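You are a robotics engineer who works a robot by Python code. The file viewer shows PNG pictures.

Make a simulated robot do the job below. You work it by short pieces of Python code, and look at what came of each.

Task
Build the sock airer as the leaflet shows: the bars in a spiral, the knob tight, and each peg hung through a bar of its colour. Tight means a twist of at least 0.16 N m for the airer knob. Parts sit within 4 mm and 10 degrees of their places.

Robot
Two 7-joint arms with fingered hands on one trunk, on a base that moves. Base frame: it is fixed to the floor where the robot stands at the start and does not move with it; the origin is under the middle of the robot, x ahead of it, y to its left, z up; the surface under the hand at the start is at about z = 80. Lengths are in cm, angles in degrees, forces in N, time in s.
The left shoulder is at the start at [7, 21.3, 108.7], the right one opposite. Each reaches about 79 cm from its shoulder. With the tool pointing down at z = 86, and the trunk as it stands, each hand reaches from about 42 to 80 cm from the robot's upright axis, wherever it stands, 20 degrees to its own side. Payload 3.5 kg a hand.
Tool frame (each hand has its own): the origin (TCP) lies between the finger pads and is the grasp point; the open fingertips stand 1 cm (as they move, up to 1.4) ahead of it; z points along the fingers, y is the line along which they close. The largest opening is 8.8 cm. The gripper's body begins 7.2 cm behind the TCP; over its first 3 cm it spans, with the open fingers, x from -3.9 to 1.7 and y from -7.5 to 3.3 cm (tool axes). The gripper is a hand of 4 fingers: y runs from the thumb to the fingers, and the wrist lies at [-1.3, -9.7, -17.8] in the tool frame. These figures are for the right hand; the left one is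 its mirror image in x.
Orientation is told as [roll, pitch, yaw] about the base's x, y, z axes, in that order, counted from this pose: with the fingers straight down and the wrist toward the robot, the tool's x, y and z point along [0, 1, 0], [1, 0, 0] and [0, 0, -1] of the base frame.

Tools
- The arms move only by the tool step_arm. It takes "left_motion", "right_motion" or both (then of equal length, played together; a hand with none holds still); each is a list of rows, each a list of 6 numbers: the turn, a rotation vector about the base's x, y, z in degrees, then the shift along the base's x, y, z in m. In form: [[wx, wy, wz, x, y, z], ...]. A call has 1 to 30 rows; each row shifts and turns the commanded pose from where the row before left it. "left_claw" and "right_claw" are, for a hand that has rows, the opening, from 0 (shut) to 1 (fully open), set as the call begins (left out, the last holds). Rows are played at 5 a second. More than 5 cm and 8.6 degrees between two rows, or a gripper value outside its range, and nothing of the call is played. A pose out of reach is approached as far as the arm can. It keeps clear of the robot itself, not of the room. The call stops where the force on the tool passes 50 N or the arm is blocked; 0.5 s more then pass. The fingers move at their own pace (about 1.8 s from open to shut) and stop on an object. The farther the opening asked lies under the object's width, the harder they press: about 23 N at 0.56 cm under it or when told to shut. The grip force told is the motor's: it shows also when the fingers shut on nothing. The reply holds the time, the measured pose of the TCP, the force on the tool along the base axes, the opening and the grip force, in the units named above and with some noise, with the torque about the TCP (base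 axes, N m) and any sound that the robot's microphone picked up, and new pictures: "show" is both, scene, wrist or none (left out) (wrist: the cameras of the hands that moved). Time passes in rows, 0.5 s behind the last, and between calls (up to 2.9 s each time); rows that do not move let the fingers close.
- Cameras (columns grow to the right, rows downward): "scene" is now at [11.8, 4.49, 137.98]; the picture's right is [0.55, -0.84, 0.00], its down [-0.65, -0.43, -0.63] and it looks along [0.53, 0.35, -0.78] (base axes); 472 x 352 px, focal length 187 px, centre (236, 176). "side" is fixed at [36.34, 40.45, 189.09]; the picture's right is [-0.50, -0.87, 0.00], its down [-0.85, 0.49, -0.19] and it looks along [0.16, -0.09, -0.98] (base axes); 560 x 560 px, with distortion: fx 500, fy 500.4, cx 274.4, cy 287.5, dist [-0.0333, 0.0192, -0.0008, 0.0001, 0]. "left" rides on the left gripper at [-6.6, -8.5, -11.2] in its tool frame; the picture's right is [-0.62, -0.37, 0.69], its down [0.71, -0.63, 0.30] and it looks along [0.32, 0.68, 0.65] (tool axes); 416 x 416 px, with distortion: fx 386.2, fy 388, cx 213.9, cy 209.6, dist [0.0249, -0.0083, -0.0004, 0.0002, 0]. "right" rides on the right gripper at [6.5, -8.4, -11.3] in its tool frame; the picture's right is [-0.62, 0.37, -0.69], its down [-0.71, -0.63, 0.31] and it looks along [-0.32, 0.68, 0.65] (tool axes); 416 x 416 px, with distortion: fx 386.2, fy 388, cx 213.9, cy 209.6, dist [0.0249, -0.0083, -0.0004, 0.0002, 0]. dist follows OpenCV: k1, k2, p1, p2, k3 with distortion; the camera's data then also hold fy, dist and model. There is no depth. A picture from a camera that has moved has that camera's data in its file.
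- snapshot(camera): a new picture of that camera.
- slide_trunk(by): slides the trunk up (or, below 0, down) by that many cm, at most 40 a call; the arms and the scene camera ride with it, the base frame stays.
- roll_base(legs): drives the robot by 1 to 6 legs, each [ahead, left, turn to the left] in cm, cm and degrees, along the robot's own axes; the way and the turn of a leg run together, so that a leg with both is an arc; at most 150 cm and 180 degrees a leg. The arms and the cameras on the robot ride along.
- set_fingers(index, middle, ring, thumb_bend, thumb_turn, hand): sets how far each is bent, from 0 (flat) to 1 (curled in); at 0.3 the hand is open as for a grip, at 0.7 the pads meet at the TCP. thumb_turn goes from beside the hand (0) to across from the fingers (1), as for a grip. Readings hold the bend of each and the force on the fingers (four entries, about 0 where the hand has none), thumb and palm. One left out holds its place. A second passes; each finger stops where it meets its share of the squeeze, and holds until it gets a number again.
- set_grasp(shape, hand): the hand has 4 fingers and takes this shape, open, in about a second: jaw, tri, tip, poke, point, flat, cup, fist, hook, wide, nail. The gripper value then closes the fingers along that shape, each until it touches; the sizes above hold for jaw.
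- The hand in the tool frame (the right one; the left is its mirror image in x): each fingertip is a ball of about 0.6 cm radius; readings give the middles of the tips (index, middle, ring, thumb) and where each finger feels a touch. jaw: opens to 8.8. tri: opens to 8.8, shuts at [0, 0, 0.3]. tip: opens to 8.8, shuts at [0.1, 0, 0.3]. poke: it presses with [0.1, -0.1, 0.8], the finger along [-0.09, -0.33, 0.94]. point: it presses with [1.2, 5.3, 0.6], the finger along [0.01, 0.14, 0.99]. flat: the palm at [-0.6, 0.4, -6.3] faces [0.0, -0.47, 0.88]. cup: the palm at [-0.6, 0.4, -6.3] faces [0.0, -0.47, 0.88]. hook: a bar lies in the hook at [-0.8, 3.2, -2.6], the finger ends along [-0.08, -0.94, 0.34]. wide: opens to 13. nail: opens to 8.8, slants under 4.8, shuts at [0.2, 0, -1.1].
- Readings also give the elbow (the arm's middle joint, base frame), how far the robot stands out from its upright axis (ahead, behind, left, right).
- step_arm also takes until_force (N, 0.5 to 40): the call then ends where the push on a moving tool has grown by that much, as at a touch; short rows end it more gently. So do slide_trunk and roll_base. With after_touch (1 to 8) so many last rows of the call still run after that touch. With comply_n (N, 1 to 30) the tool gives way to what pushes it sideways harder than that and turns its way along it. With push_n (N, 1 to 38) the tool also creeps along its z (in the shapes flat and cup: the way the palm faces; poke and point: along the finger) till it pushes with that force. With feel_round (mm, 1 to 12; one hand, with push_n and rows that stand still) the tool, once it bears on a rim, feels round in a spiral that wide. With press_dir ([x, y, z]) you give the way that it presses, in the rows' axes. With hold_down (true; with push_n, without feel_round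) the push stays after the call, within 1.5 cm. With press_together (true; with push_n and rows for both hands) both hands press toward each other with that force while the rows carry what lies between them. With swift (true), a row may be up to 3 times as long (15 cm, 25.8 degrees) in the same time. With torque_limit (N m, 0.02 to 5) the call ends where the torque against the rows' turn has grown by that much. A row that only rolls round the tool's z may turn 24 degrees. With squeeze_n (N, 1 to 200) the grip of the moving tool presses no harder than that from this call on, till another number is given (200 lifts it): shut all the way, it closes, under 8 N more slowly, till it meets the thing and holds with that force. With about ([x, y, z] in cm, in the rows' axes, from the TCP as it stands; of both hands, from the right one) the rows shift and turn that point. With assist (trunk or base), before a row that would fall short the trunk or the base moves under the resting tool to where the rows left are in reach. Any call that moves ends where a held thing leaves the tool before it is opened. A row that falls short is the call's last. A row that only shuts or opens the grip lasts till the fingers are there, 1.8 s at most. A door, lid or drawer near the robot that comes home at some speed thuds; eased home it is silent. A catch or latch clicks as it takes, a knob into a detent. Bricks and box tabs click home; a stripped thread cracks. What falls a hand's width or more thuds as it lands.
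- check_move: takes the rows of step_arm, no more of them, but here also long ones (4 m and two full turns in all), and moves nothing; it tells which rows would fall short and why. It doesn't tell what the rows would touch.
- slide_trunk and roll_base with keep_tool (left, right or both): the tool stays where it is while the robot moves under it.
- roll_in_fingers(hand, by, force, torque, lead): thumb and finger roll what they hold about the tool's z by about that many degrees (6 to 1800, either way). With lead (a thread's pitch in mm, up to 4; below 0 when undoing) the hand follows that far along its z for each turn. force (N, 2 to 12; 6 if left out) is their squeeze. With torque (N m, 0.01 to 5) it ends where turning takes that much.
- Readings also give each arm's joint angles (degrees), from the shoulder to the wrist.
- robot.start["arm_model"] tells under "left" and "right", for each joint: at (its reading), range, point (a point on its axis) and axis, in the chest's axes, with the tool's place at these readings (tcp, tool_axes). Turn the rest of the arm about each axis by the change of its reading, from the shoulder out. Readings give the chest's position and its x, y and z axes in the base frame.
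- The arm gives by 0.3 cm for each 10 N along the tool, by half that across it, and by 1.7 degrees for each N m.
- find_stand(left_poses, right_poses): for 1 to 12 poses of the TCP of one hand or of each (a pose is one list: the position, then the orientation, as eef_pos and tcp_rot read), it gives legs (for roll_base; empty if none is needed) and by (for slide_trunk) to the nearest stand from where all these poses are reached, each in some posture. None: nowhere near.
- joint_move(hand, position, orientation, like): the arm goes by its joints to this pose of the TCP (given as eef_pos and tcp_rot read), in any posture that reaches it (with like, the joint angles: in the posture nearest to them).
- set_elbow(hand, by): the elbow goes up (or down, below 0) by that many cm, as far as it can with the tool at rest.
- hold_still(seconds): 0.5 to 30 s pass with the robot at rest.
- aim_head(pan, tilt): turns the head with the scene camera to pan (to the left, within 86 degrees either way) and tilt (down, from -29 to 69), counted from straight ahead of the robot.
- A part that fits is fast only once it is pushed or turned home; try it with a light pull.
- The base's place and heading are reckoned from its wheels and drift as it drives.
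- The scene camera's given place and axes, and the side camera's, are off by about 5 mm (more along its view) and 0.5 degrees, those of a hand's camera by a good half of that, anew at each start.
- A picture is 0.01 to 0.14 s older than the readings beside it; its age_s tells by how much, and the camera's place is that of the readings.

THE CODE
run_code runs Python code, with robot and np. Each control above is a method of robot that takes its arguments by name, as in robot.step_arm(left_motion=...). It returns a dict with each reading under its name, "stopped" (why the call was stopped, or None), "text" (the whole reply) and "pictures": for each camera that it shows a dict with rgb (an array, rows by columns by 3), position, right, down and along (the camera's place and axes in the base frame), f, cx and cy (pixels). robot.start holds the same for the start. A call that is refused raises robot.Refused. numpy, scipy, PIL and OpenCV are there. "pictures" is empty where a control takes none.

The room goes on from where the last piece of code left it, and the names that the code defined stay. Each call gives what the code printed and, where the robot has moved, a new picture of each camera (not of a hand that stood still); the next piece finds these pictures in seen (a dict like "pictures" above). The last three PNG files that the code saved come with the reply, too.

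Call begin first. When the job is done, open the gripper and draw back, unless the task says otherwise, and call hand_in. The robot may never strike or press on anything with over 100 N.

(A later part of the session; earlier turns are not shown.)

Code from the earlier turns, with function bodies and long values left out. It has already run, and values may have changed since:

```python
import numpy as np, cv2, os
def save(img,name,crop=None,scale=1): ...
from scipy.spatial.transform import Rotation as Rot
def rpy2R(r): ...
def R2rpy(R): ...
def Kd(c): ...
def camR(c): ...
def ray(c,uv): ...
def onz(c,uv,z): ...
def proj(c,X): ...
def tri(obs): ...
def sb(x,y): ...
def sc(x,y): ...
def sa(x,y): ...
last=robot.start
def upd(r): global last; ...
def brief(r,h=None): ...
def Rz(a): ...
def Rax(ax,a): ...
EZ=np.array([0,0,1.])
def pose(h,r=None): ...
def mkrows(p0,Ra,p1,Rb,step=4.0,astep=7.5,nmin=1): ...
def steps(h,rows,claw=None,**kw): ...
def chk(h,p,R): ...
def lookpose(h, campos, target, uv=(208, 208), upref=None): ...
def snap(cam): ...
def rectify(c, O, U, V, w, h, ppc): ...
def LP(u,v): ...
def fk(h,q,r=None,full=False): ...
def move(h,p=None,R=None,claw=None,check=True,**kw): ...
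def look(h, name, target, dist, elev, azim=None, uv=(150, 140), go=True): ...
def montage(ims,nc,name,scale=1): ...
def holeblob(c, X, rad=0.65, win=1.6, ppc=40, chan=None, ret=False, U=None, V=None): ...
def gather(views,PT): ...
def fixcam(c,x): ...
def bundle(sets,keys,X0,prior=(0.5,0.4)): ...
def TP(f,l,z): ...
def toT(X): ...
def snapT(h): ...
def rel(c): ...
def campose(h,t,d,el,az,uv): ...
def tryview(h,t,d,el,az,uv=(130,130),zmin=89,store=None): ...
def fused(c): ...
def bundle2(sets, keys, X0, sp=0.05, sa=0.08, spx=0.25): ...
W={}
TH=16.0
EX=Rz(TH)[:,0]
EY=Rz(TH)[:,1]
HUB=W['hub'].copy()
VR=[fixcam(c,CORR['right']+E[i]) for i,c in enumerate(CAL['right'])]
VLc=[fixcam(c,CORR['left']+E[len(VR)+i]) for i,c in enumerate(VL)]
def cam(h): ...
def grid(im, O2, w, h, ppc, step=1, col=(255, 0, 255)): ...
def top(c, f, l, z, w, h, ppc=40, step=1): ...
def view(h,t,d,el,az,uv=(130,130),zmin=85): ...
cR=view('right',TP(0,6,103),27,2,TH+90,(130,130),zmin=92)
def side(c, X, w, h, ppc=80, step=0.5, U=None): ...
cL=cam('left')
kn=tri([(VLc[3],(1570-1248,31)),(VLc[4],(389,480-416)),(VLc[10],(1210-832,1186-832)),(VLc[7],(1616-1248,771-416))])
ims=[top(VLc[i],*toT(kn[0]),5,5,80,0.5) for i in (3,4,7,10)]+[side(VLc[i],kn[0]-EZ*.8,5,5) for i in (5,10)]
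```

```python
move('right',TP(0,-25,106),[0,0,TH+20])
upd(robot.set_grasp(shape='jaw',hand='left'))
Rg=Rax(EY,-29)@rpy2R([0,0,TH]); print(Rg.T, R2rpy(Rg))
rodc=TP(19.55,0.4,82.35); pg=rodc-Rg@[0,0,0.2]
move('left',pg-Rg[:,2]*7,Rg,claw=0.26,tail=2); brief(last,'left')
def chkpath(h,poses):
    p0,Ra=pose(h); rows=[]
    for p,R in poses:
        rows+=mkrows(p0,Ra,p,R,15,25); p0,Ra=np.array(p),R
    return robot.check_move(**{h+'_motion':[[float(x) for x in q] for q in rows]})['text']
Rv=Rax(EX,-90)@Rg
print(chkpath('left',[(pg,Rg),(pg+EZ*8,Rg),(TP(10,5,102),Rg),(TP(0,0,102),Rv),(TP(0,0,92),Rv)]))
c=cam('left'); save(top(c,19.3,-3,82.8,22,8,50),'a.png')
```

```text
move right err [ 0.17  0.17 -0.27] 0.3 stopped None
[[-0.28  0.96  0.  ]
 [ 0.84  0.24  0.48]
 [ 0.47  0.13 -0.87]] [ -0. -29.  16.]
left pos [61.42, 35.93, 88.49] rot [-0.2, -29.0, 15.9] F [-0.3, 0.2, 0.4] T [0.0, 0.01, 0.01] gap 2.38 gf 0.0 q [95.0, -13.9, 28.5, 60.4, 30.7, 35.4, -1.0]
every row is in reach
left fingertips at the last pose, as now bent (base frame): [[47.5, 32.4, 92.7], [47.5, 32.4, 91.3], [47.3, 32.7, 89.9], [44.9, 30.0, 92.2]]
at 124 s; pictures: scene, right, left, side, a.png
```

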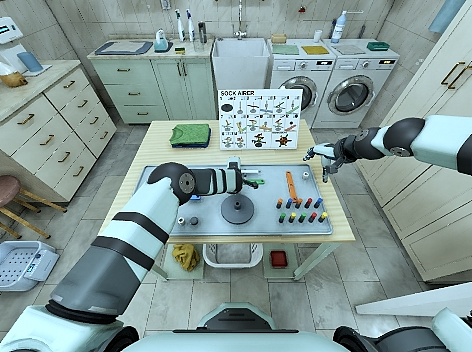

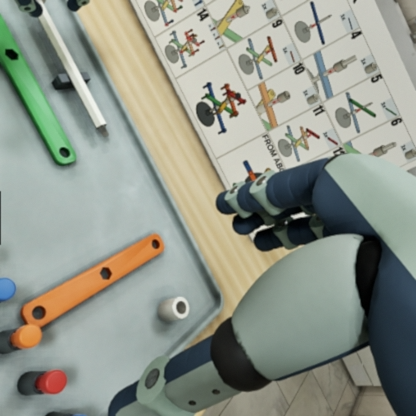

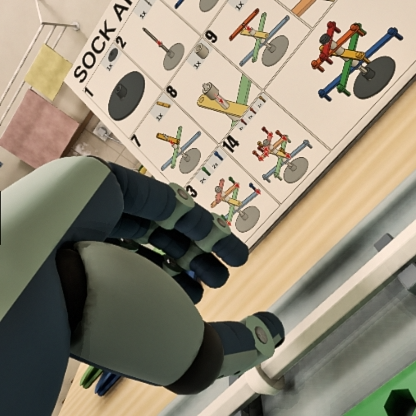

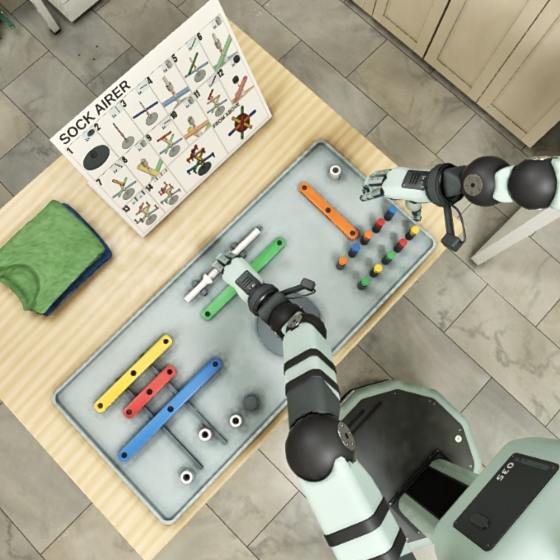

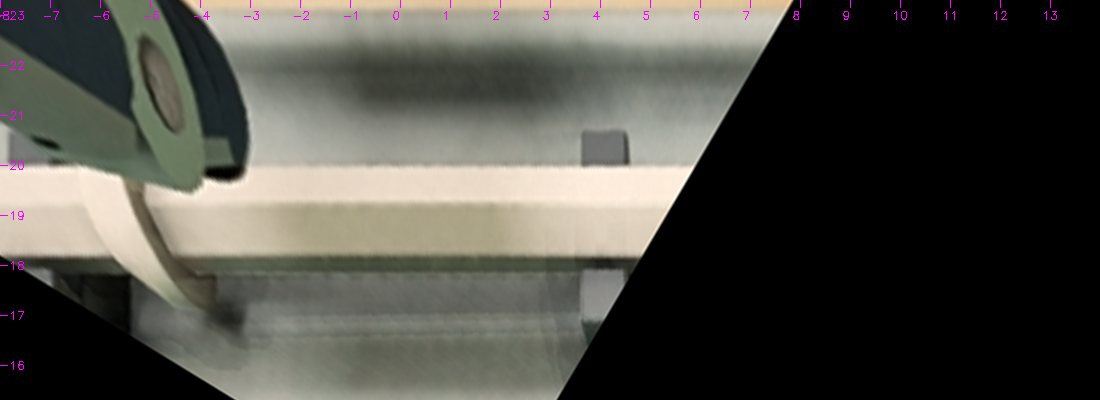

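```python
rodc=TP(19.53,0.4,82.33); pg=rodc-Rg@[0,0,0.2]
print(toT(last['left_elbow']))
move('left',pg-Rg[:,2]*2.5,Rg,claw=0.24,tail=2); brief(last,'left')
r=move('left',pg,Rg,step=0.5,until_force=3,tail=2); brief(r,'left'); print(pg,r['left_fingertips'],r['left_finger forces'],toT(last['left_elbow']))
def drawtool(c,h,pts=(),scale=2.5):
    im=cv2.resize(c['rgb'],None,fx=scale,fy=scale,interpolation=cv2.INTER_CUBIC)
    for X in pts:
        u=(proj(c,X)+.5)*scale-.5; cv2.drawMarker(im,(int(round(u[0])),int(round(u[1]))),(255,0,255),0,12,1)
    return im
c=cam('left'); p,R=pose('left')
save(drawtool(c,'left',[p+R@[x,0,0.2] for x in (0,-2,-4,-6,-8)]),'a.png')
```

```text
[-17.4   13.46 120.74]
left pos [63.57, 36.63, 84.86] rot [-0.1, -29.0, 15.9] F [-0.7, 0.0, 0.3] T [-0.04, 0.02, 0.0] gap 2.2 gf 0.0 q [83.8, -16.3, 24.1, 42.3, 25.2, 29.4, -6.4]
left pos [64.64, 37.18, 82.46] rot [-0.1, -29.0, 15.9] F [0.8, -0.2, 0.0] T [0.01, 0.0, -0.01] gap 2.2 gf 0.0 q [72.2, -18.6, 21.8, 21.9, 21.3, 21.8, -12.6]
[64.61 37.01 82.5 ] [[-0.54, 1.75, 0.27], [0.93, 1.78, 0.29], [2.27, 1.68, -0.04], [0.02, -1.67, 0.16]] [0.0, 0.0, 0.0, 0.1, 0.1, 0.0] [-20.26  11.75 109.85]
at 127 s; pictures: scene, left, side, a.png
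```

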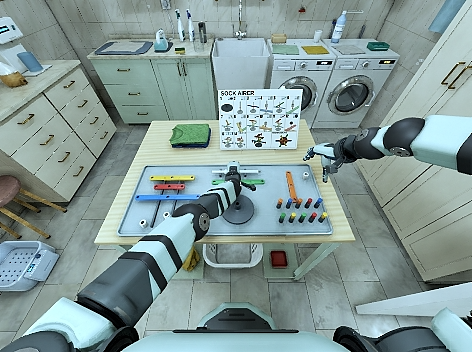

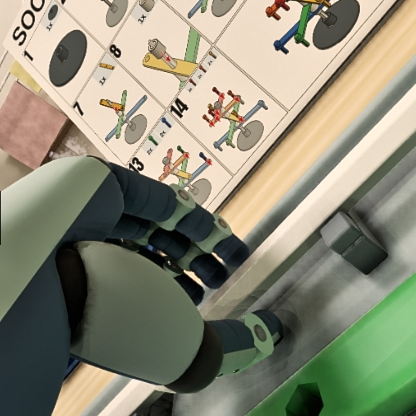

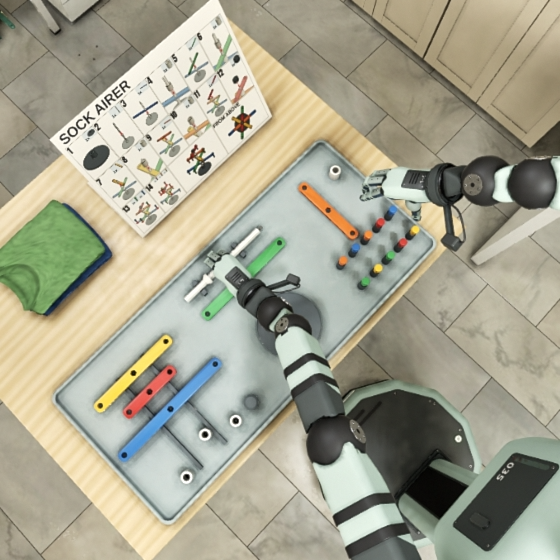

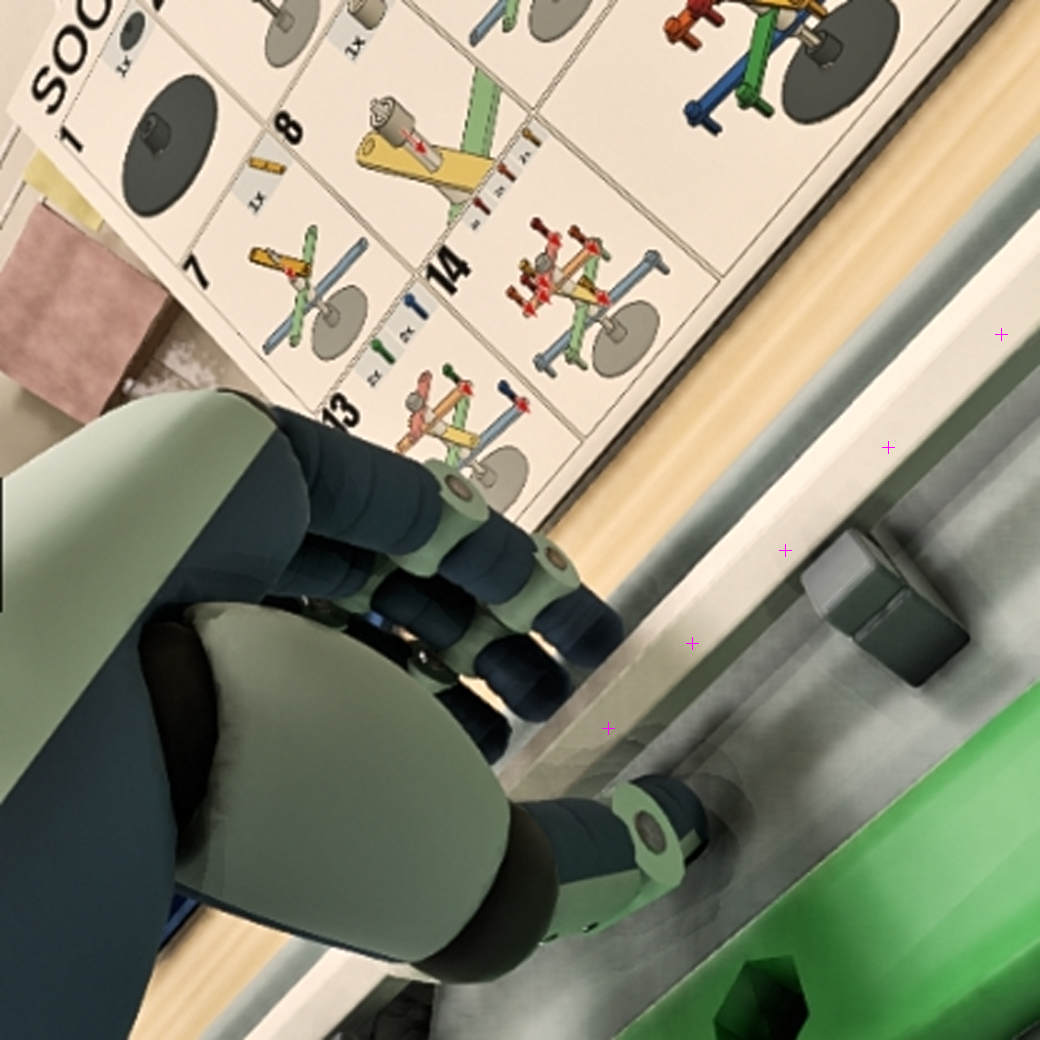

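```python
def fing(r,h): print('tips',r[h+'_fingertips'],'ff',r[h+'_finger forces'],'gap',r[h+'_finger_gap'],'gf',r[h+'_gripper_force'],{k:v for k,v in r.items() if 'touch' in k or 'sound' in k or 'heard' in k})
r=steps('left',[[0]*6]*4,claw=0,squeeze_n=15); print(r['text'])
c1=cam('left')
r=steps('left',[[0,0,0,0,0,0.005]]*6+[[0]*6]*2); brief(r,'left'); fing(r,'left')
c=cam('left'); p,R=pose('left')
save(drawtool(c,'left',[p+R@[x,0,0.2] for x in (0,-2,-4,-6,-8)]),'a.png')
```

```text
clock: 128.3
left_eef_pos: [64.68, 37.28, 82.54]
left_tcp_rot: [0.1, -28.9, 15.9]
left_force: [0.8, 0.9, 1.8]
left_mean force: [0.6, 0.09, 0.89]
left_ft_torque: [0.07, 0.02, -0.06]
left_finger_gap: 0.66
left_gripper_force: 15.0
left_shape: jaw
left_bend: [0.68, 0.68, 0.68, 0.65, 1.0]
left_finger forces: [7.3, 4.0, 4.0, 0.0, 14.0, 0.0]
left_fingertips: [[-0.62, 0.84, 0.29], [0.88, 0.83, 0.33], [2.38, 0.82, 0.06], [0.07, -1.07, 0.1]]
left_touch: [[-0.6, 0.4, 0.32], [0.92, 0.38, 0.31], [2.4, 0.39, 0.12], [-0.07, -0.75, 0.16]]
left_joint angles: [72.3, -18.6, 21.7, 22.0, 21.2, 21.8, -12.6]
left_elbow: [23.29, 36.78, 109.66]
right_eef_pos: [53.13, 7.44, 105.76]
right_tcp_rot: [-0.2, -0.1, 35.9]
right_force: [-0.6, 0.3, 0.1]
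right_mean force: [0.07, -0.01, 0.04]
right_ft_torque: [0.02, 0.01, 0.01]
right_finger_gap: 8.8
right_gripper_force: 0.0
right_shape: jaw
right_bend: [0.3, 0.3, 0.3, 0.3, 0.97]
right_finger forces: [0.0, 0.1, 0.0, 0.0, 0.0, 0.0]
right_fingertips: [[0.53, 4.85, 0.17], [-0.83, 5.01, 0.28], [-2.31, 4.95, 0.0], [0.01, -4.96, 0.09]]
right_joint angles: [147.9, 42.2, 22.2, 110.3, 25.8, -6.4, -48.3]
right_elbow: [26.4, -15.2, 138.09]
left joints allow a turn about the tool's z of: [50.0, 0.0]
trunk travel left (down, up): [-77.0, 7.0]
robot x, y, heading: [-5.08, 17.19, 15.8]
stands out: [75.0, 26.5, 27.8, 48.2]
chest position: [-4.47, 17.5, 120.57]
chest axes: [[0.9631, 0.2692, -0.0034], [-0.2692, 0.9631, 0.0014], [0.0037, -0.0004, 1.0]]
head pan, tilt: [0.0, 49.9]
left pos [64.55, 37.09, 85.47] rot [-0.1, -29.0, 16.0] F [-0.4, -1.0, -0.1] T [-0.02, 0.03, 0.01] gap 0.63 gf 14.9 q [83.2, -16.5, 23.5, 38.5, 24.4, 26.5, -7.5]
tips [[-0.37, 0.86, 0.26], [0.86, 0.71, 0.36], [2.35, 0.38, 0.02], [-0.07, -1.08, 0.15]] ff [8.6, 2.7, 2.7, 0.1, 14.3, 0.1] gap 0.63 gf 14.9 {'left_touch': [[-0.49, 0.48, 0.32], [0.79, 0.34, 0.35], [2.17, 0.02, 0.03], [-0.07, -0.76, 0.24]]}
at 131 s; pictures: scene, left, side, a.png
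```

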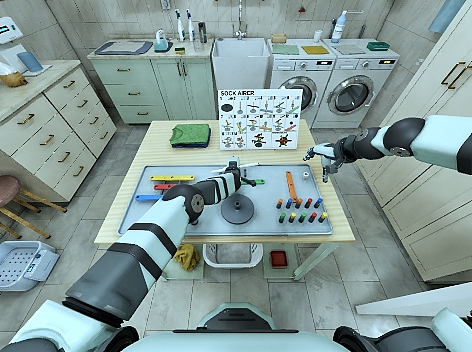

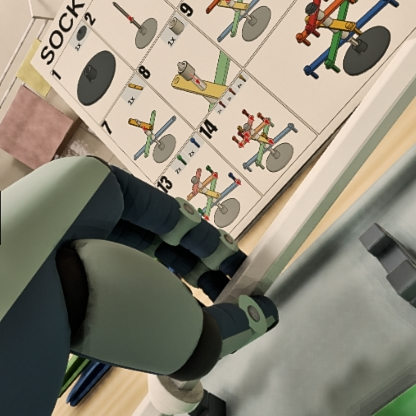

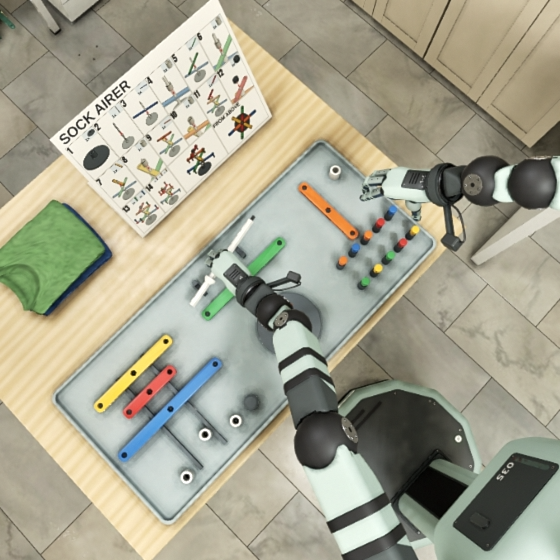

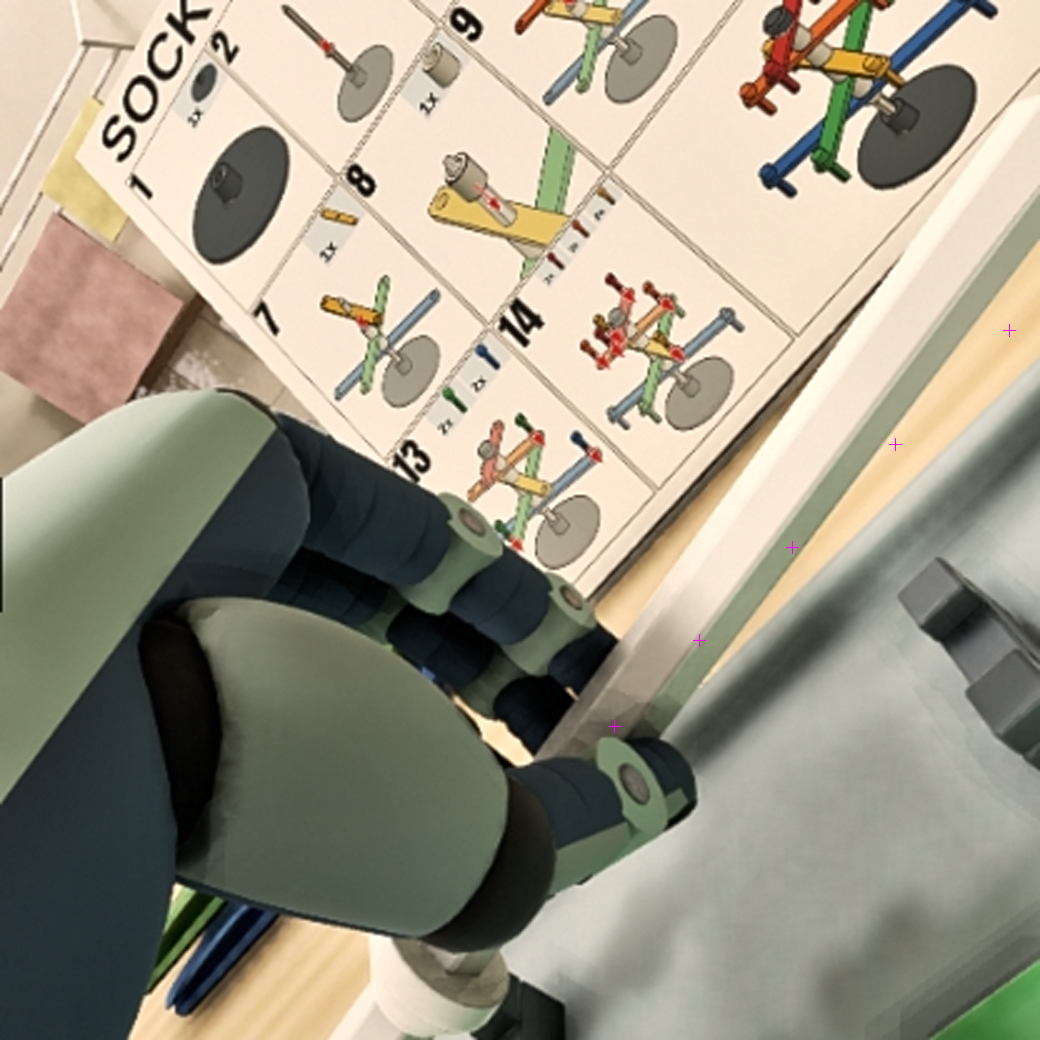

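```python
r=steps('left',[[0,0,0,0,0,0.01]]*6+[[0]*6]*2); brief(r,'left'); fing(r,'left')
c1=cam('left')
r=upd(robot.hold_still(seconds=3)); fing(r,'left'); print(r['left_mean force'])
c=cam('left'); p,R=pose('left')
montage([drawtool(k,'left',[p+R@[x,0,0.2] for x in (0,-2,-4,-6,-8)],1.6) for k in (c1,c)],2,'a.png')
```

```text
left pos [64.36, 37.15, 91.7] rot [-0.1, -29.0, 15.9] F [0.4, -0.1, -0.7] T [-0.02, -0.03, 0.0] gap 0.56 gf 15.4 q [95.2, -13.3, 29.6, 52.5, 28.4, 28.7, -6.8]
tips [[-0.37, 0.86, 0.26], [0.86, 0.71, 0.36], [2.32, 0.37, 0.1], [-0.07, -1.08, 0.15]] ff [8.8, 2.5, 3.3, 0.1, 14.8, 0.1] gap 0.56 gf 15.4 {'left_touch': [[-0.36, 0.52, 0.29], [0.82, 0.28, 0.37], [2.32, 0.11, 0.06], [0.0, -0.79, 0.19]]}
tips [[-0.37, 0.86, 0.26], [0.86, 0.71, 0.36], [2.31, 0.53, 0.08], [0.02, -1.2, 0.19]] ff [8.1, 2.6, 3.9, 0.0, 14.8, 0.0] gap 0.55 gf 15.3 {'left_touch': [[-0.43, 0.49, 0.25], [0.87, 0.29, 0.25], [2.38, 0.17, 0.07], [0.08, -0.82, 0.17]]}
[0.12, 0.01, -0.45]
at 136 s; pictures: scene, left, side, a.png
```

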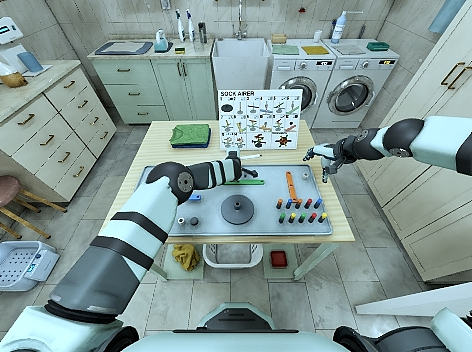

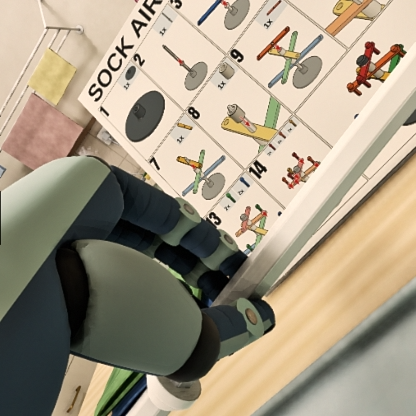

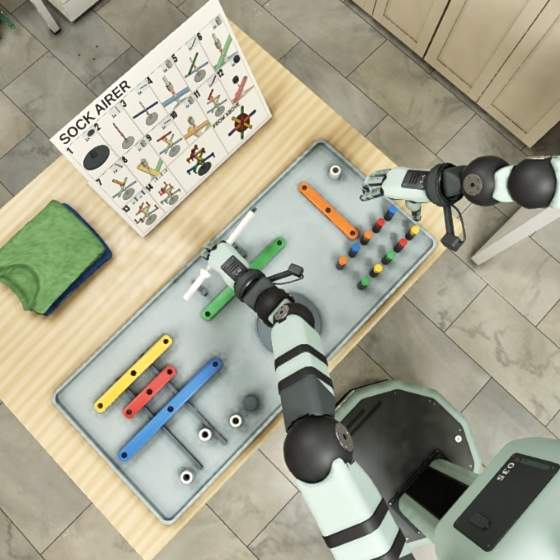

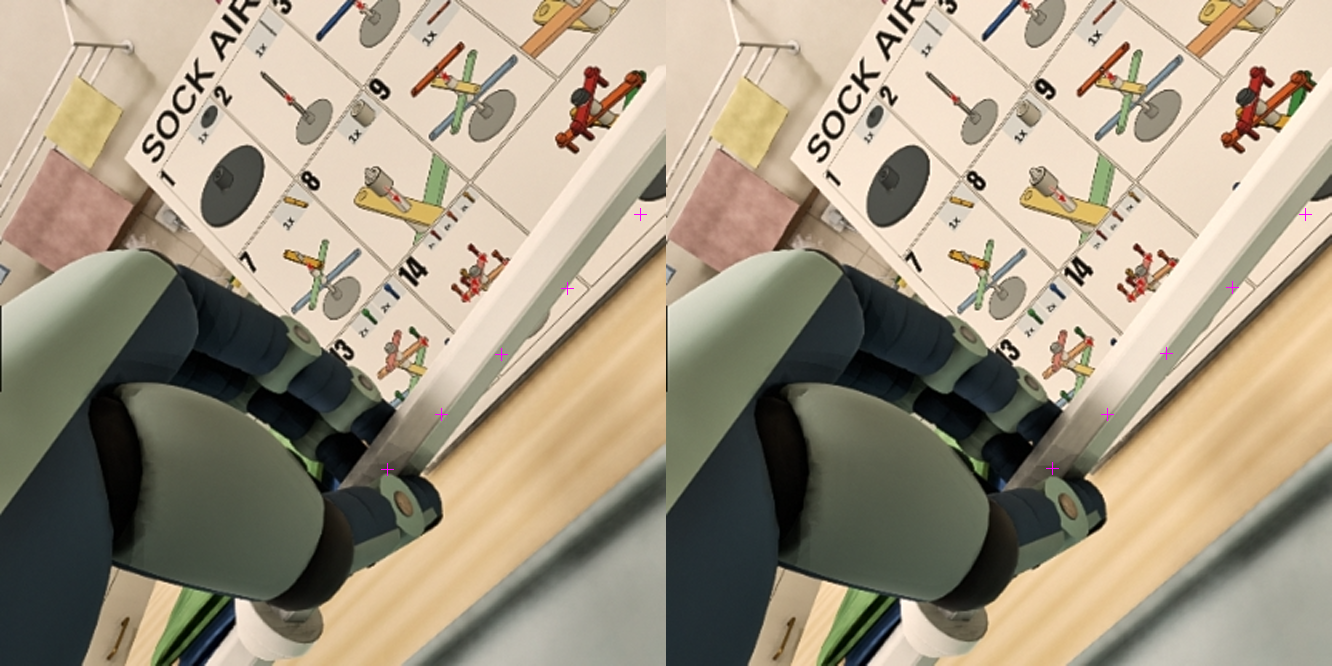

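```python
Rv=Rax(EX,-90)@Rg@Rz(8.5)
bot_t=np.array([0,-0.2,0.2])+Rz(-8.5)@[11.6,0,0]
move('left',TP(12,4,102),Rg,step=2.5)
pv=TP(0,0,88.5)-Rv@bot_t
move('left',pv+EZ*1,Rv,step=2,astep=5); r=move('left',pv,Rv,tail=2); brief(r,'left'); fing(r,'left'); print(toT(r['left_elbow']))
for a in [(TP(0,0,91),27,15,TH+100),(TP(0,0,91),27,15,TH+30)]:
    p,R=campose('right',*a,(120,130)); print(toT(p),R2rpy(R),chk('right',p,R)['text'])
```

```text
left pos [46.17, 31.47, 100.07] rot [-90.0, -8.2, 45.2] F [-0.1, 0.2, -0.6] T [-0.02, 0.01, 0.01] gap 0.52 gf 15.3 q [59.7, 30.5, 65.0, 104.8, -69.1, 32.2, -53.9]
tips [[-0.64, 0.78, 0.24], [1.03, 0.66, 0.41], [2.3, 0.52, -0.06], [0.03, -1.26, 0.22]] ff [8.5, 1.7, 4.3, 0.1, 14.6, 0.0] gap 0.52 gf 15.3 {'left_touch': [[-0.61, 0.49, 0.25], [0.89, 0.33, 0.36], [2.34, 0.03, 0.08], [0.16, -0.76, 0.18]]}
[-23.18  34.62 106.16]
[  8.38 -11.43  93.25] [ -5.98 -30.95 122.03] right hand would fall short: row 6 (row 6: the arm is stretched; short by 1.6 cm and 7.0 degrees; the last pose is in reach with the trunk moved by -15.0 cm; with assist the robot looks for a place from which the rows are in reach)
right fingertips at the last pose, as now bent (base frame): [[54.5, 25.8, 95.4], [55.7, 26.6, 95.5], [57.0, 27.2, 95.9], [59.5, 18.8, 90.5]]
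[ -7.87 -11.79  93.25] [ -5.98 -30.95  52.03] every row is in reach
right fingertips at the last pose, as now bent (base frame): [[44.0, 21.3, 95.4], [45.1, 20.5, 95.5], [46.1, 19.5, 95.9], [39.1, 14.2, 90.5]]
at 144 s; pictures: scene, left, side
```

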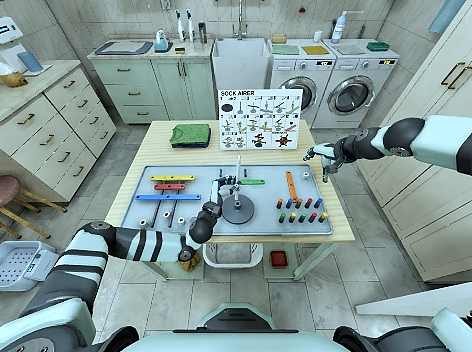

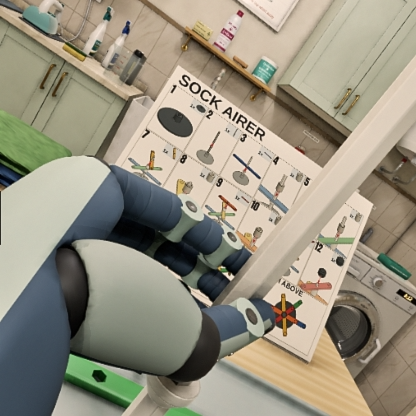

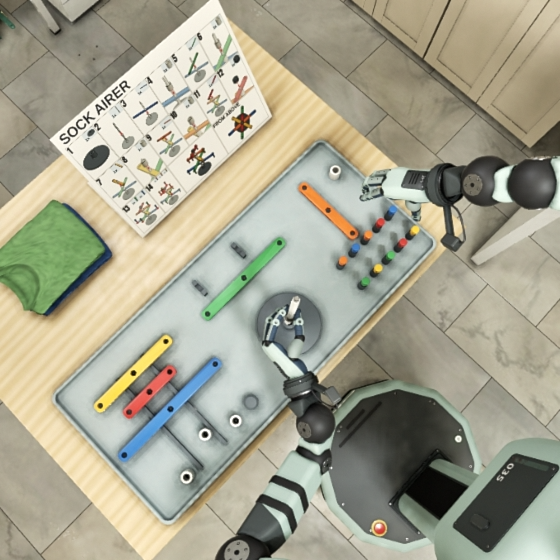

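```python
move('right',TP(-2,-18,100),[0,-15,TH+55])
cA=view('right',TP(0,0,92),27,20,TH+22,(110,130),zmin=90)
cB=view('right',TP(0,0,92),27,20,TH+90,(110,130),zmin=90)
def sidev(c,X,w,h,ppc=60,step=1):
    im=side(c,X,w,h,ppc,step); im[::4,im.shape[1]//2]=(0,255,255); return im
montage([sidev(c,TP(0,0,95),7,24,45) for c in (cA,cB) if c],2,'a.png')
montage([sidev(c,TP(0,0,87.5),5,8,110,.5) for c in (cA,cB) if c],2,'b.png')
```

```text
[ -9.1  -10.65  95.65] [ -5.95 -27.06  43.32] ok 93.3
[  6.46 -12.43  95.65] [ -5.95 -27.06 111.32] ok 93.3
at 151 s; pictures: scene, right, side, a.png, b.png
```

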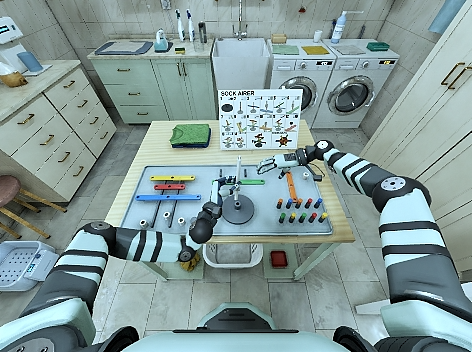

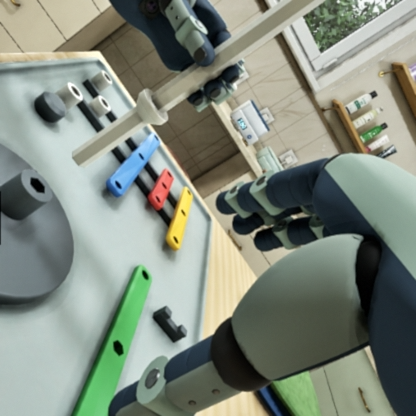

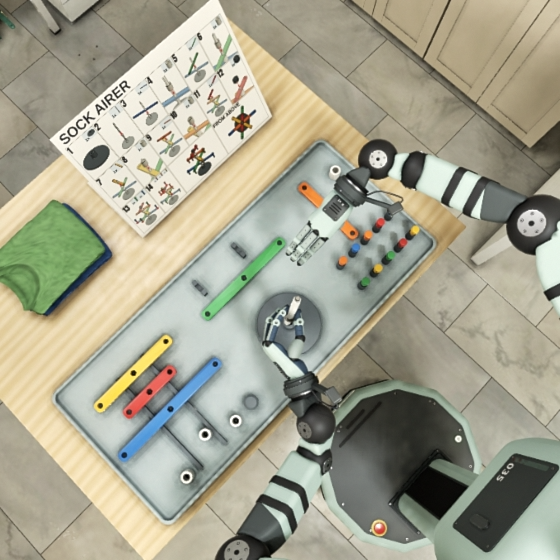

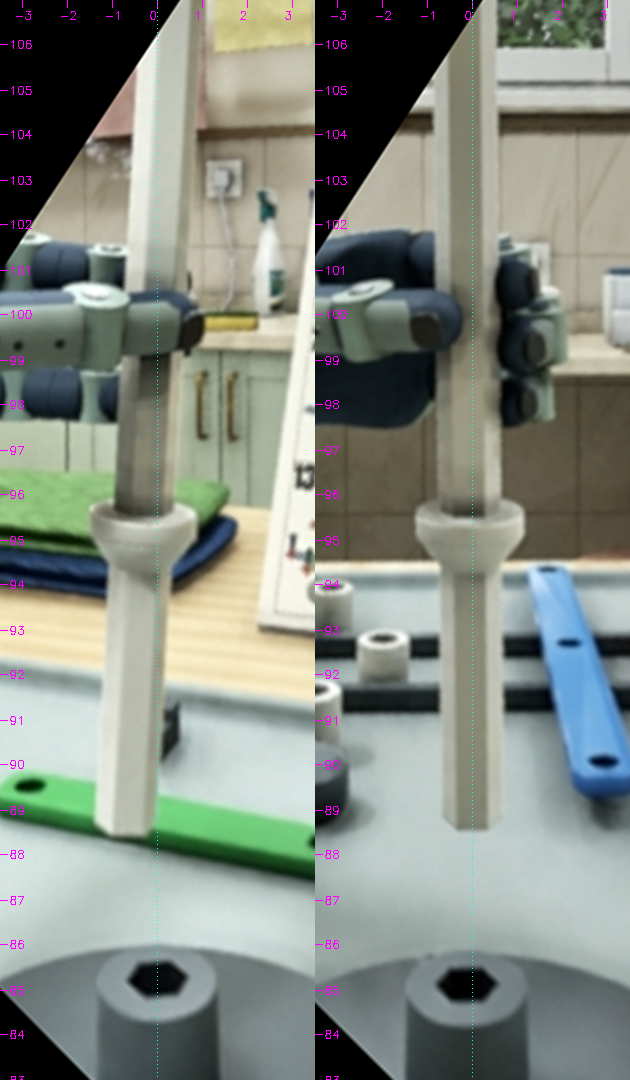

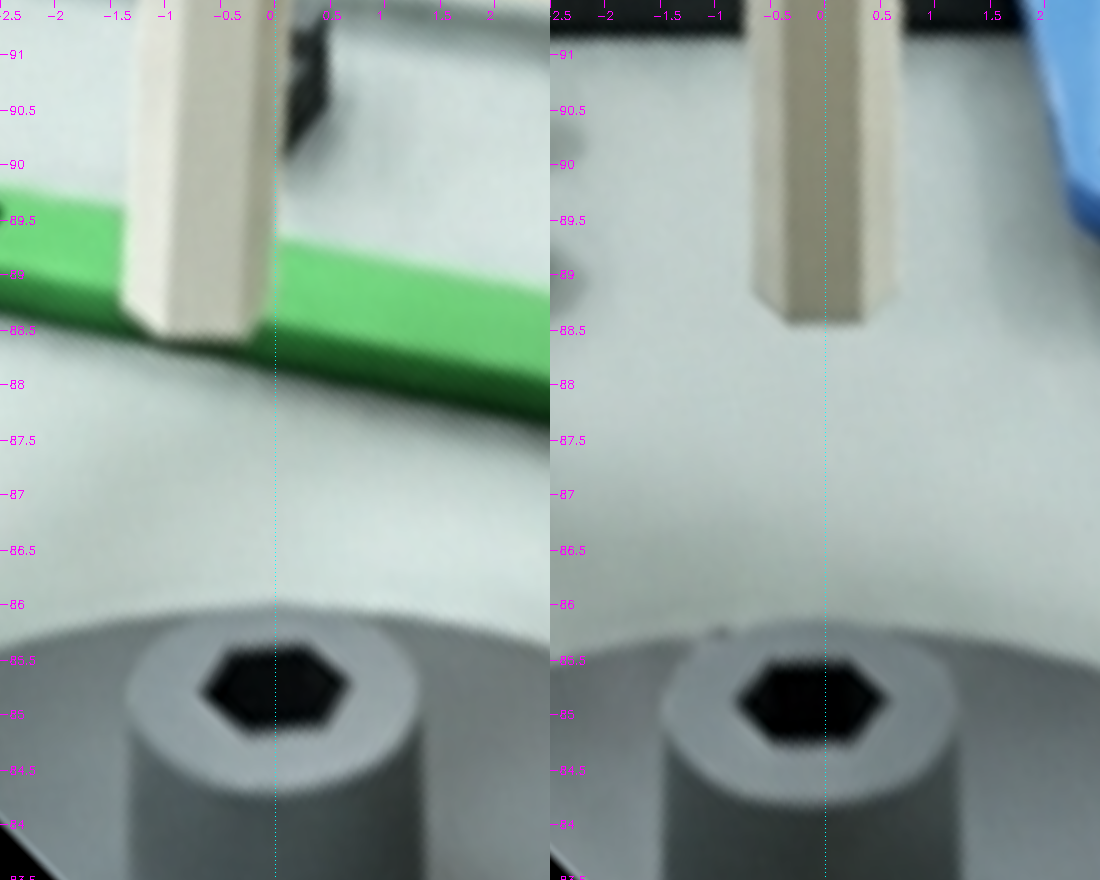

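```python
def nudge(h,d=(0,0,0),rv=(0,0,0),piv=None,step=1.0,astep=3,tail=2,claw=None,**kw):
    # relative move; d in base cm; rv about the point piv (base), else the TCP
    d=np.array(d,float); rv=np.array(rv,float)
    n=max(1,int(np.ceil(np.linalg.norm(d)/step-1e-9)),int(np.ceil(np.linalg.norm(rv)/astep-1e-9)))
    a=np.zeros(3) if piv is None else pose(h)[0]-np.array(piv); Rs=Rot.from_rotvec(rv/n,degrees=True).as_matrix(); rows=[]
    for i in range(n):
        b=Rs@a; rows.append(list(rv/n)+list((d/n+b-a)/100)); a=b
    return steps(h,rows+[[0]*6]*tail,claw,**kw)
def TV(f,l,z): return EX*f+EY*l+EZ*z
def rot_to(a,b):
    a=np.array(a)/np.linalg.norm(a);b=np.array(b)/np.linalg.norm(b);x=np.cross(a,b)
    return x/max(np.linalg.norm(x),1e-12)*np.degrees(np.arctan2(np.linalg.norm(x),a@b))
r=nudge('left',TV(-0.12,-0.79,0),rot_to(TV(-0.0105,-0.063,1),EZ),piv=TP(0.12,0.79,88.65))
r=nudge('left',TV(0,0,-2.7)); brief(r,'left')
cB=view('right',TP(0,0,90),25,20,TH+90,(110,130),zmin=90)
cA=view('right',TP(0,0,90),25,20,TH+22,(110,130),zmin=90)
montage([sidev(c,TP(0,0,95),7,24,45) for c in (cA,cB) if c],2,'a.png')
montage([sidev(c,TP(0,0,86.5),4,5,150,.5) for c in (cA,cB) if c],2,'b.png')
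```

```text
left pos [46.09, 31.42, 97.39] rot [-93.0, -6.1, 45.5] F [-0.2, -0.9, -1.0] T [0.0, -0.01, -0.01] gap 0.51 gf 15.4 q [55.7, 27.8, 64.3, 97.9, -71.5, 28.1, -48.9]
[  6.46 -10.55  92.96] [ -5.95 -27.06 111.32] ok 90.8
[-7.36 -9.95 92.96] [ -5.95 -27.06  43.32] ok 90.6
at 157 s; pictures: scene, right, left, side, a.png, b.png
```

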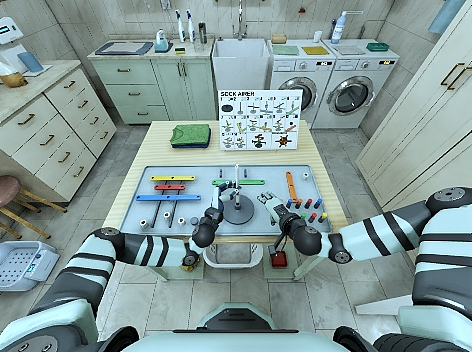

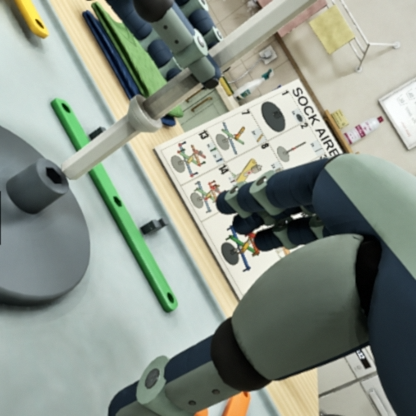

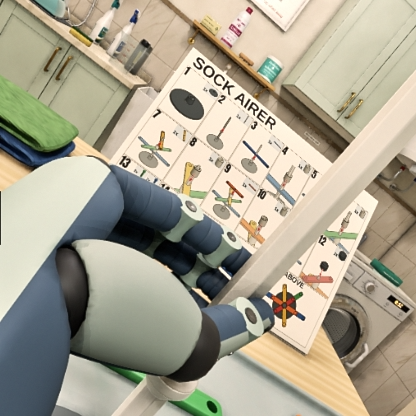

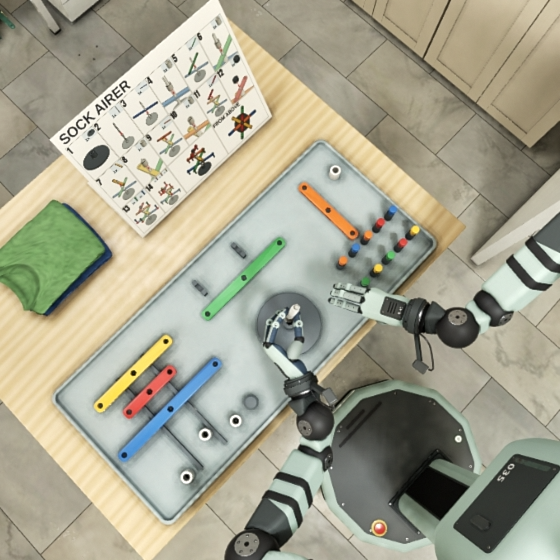

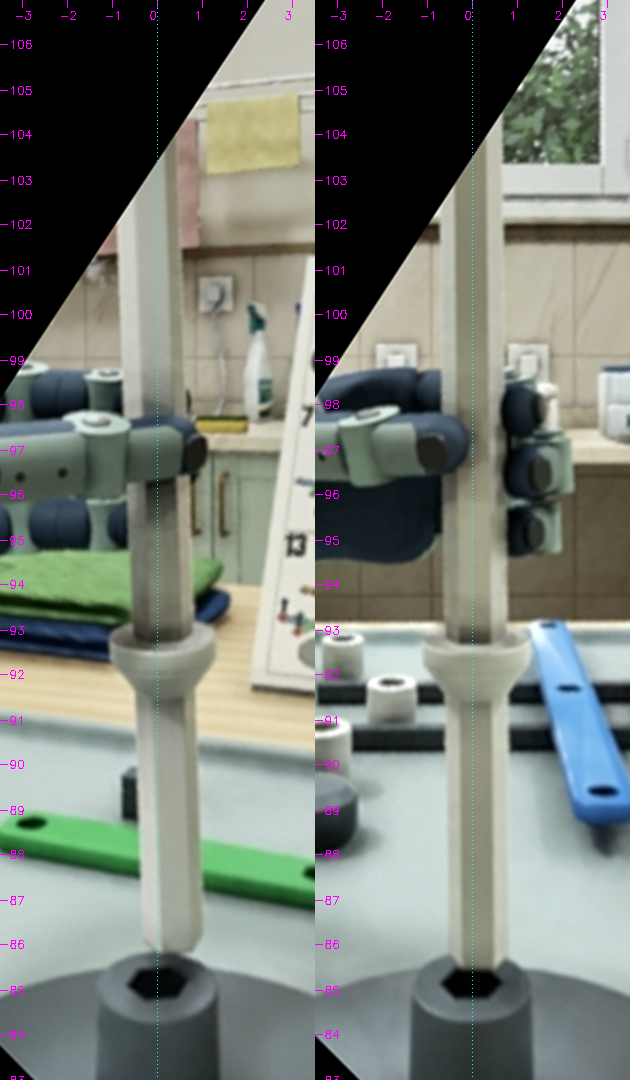

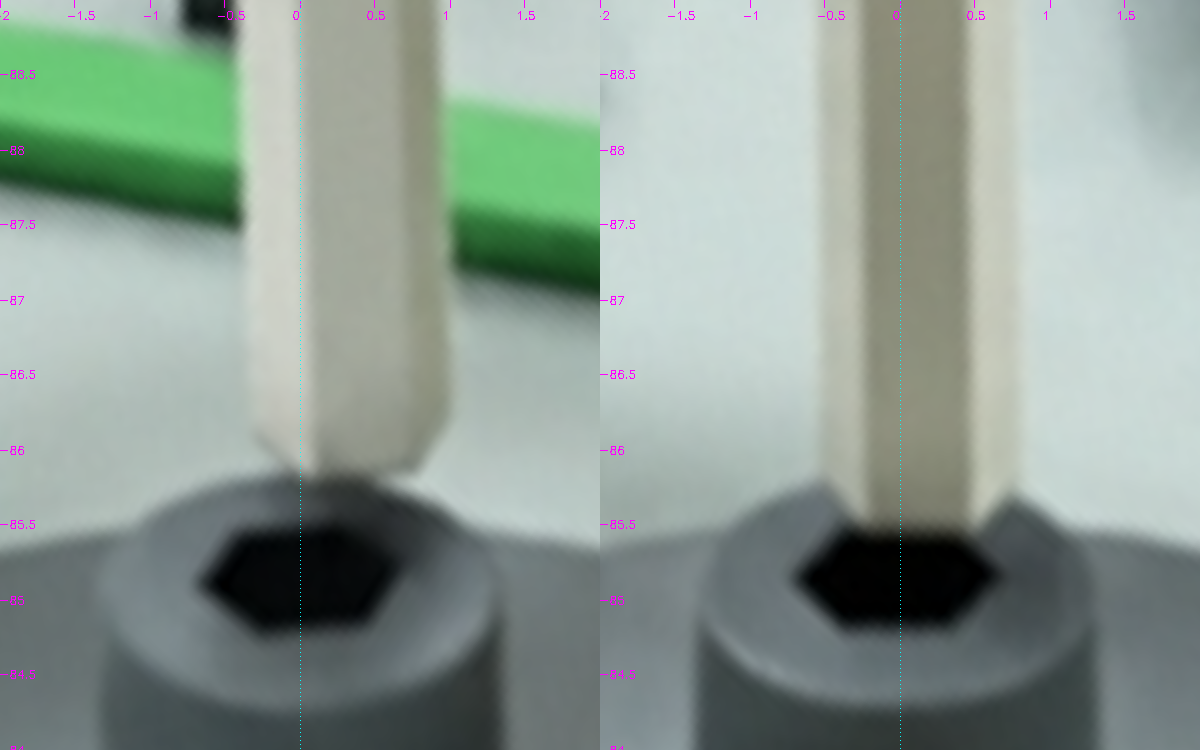

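```python
l0=snap('left')
r=nudge('left',TV(-0.16,0.30,-0.3),rot_to(TV(-0.01,0.0305,1),EZ),piv=TP(0.16,-0.3,85.95),astep=0.5,step=0.2); brief(r,'left'); fing(r,'left')
cA=cam('right'); l1=snap('left')
cB=view('right',TP(0,0,90),25,20,TH+90,(110,130),zmin=90); l2=snap('left')
montage([sidev(c,TP(0,0,95),7,24,45) for c in (cA,cB) if c],2,'a.png')
montage([sidev(c,TP(0,0,86.5),4,5,150,.5) for c in (cA,cB) if c],2,'b.png')
montage([k['rgb'][20:180,300:416] for k in (l0,l1,l2)],3,'c.png',3)
```

```text
left pos [46.11, 31.42, 96.95] rot [-91.4, -6.4, 45.4] F [0.3, -0.3, -0.3] T [0.02, -0.01, 0.01] gap 0.62 gf 15.1 q [56.1, 28.0, 63.9, 98.2, -70.6, 29.0, -49.4]
tips [[-0.62, 0.83, 0.32], [0.94, 0.81, 0.34], [2.28, 0.66, -0.03], [-0.01, -1.09, 0.21]] ff [9.0, 2.7, 2.4, 0.0, 14.1, 0.1] gap 0.62 gf 15.1 {'left_touch': [[-0.59, 0.42, 0.29], [0.96, 0.42, 0.29], [2.41, 0.27, 0.05], [0.03, -0.78, 0.19]]}
[  6.46 -10.55  92.96] [ -5.95 -27.06 111.32] ok 90.5
at 162 s; pictures: scene, right, side, a.png, b.png, c.png
```

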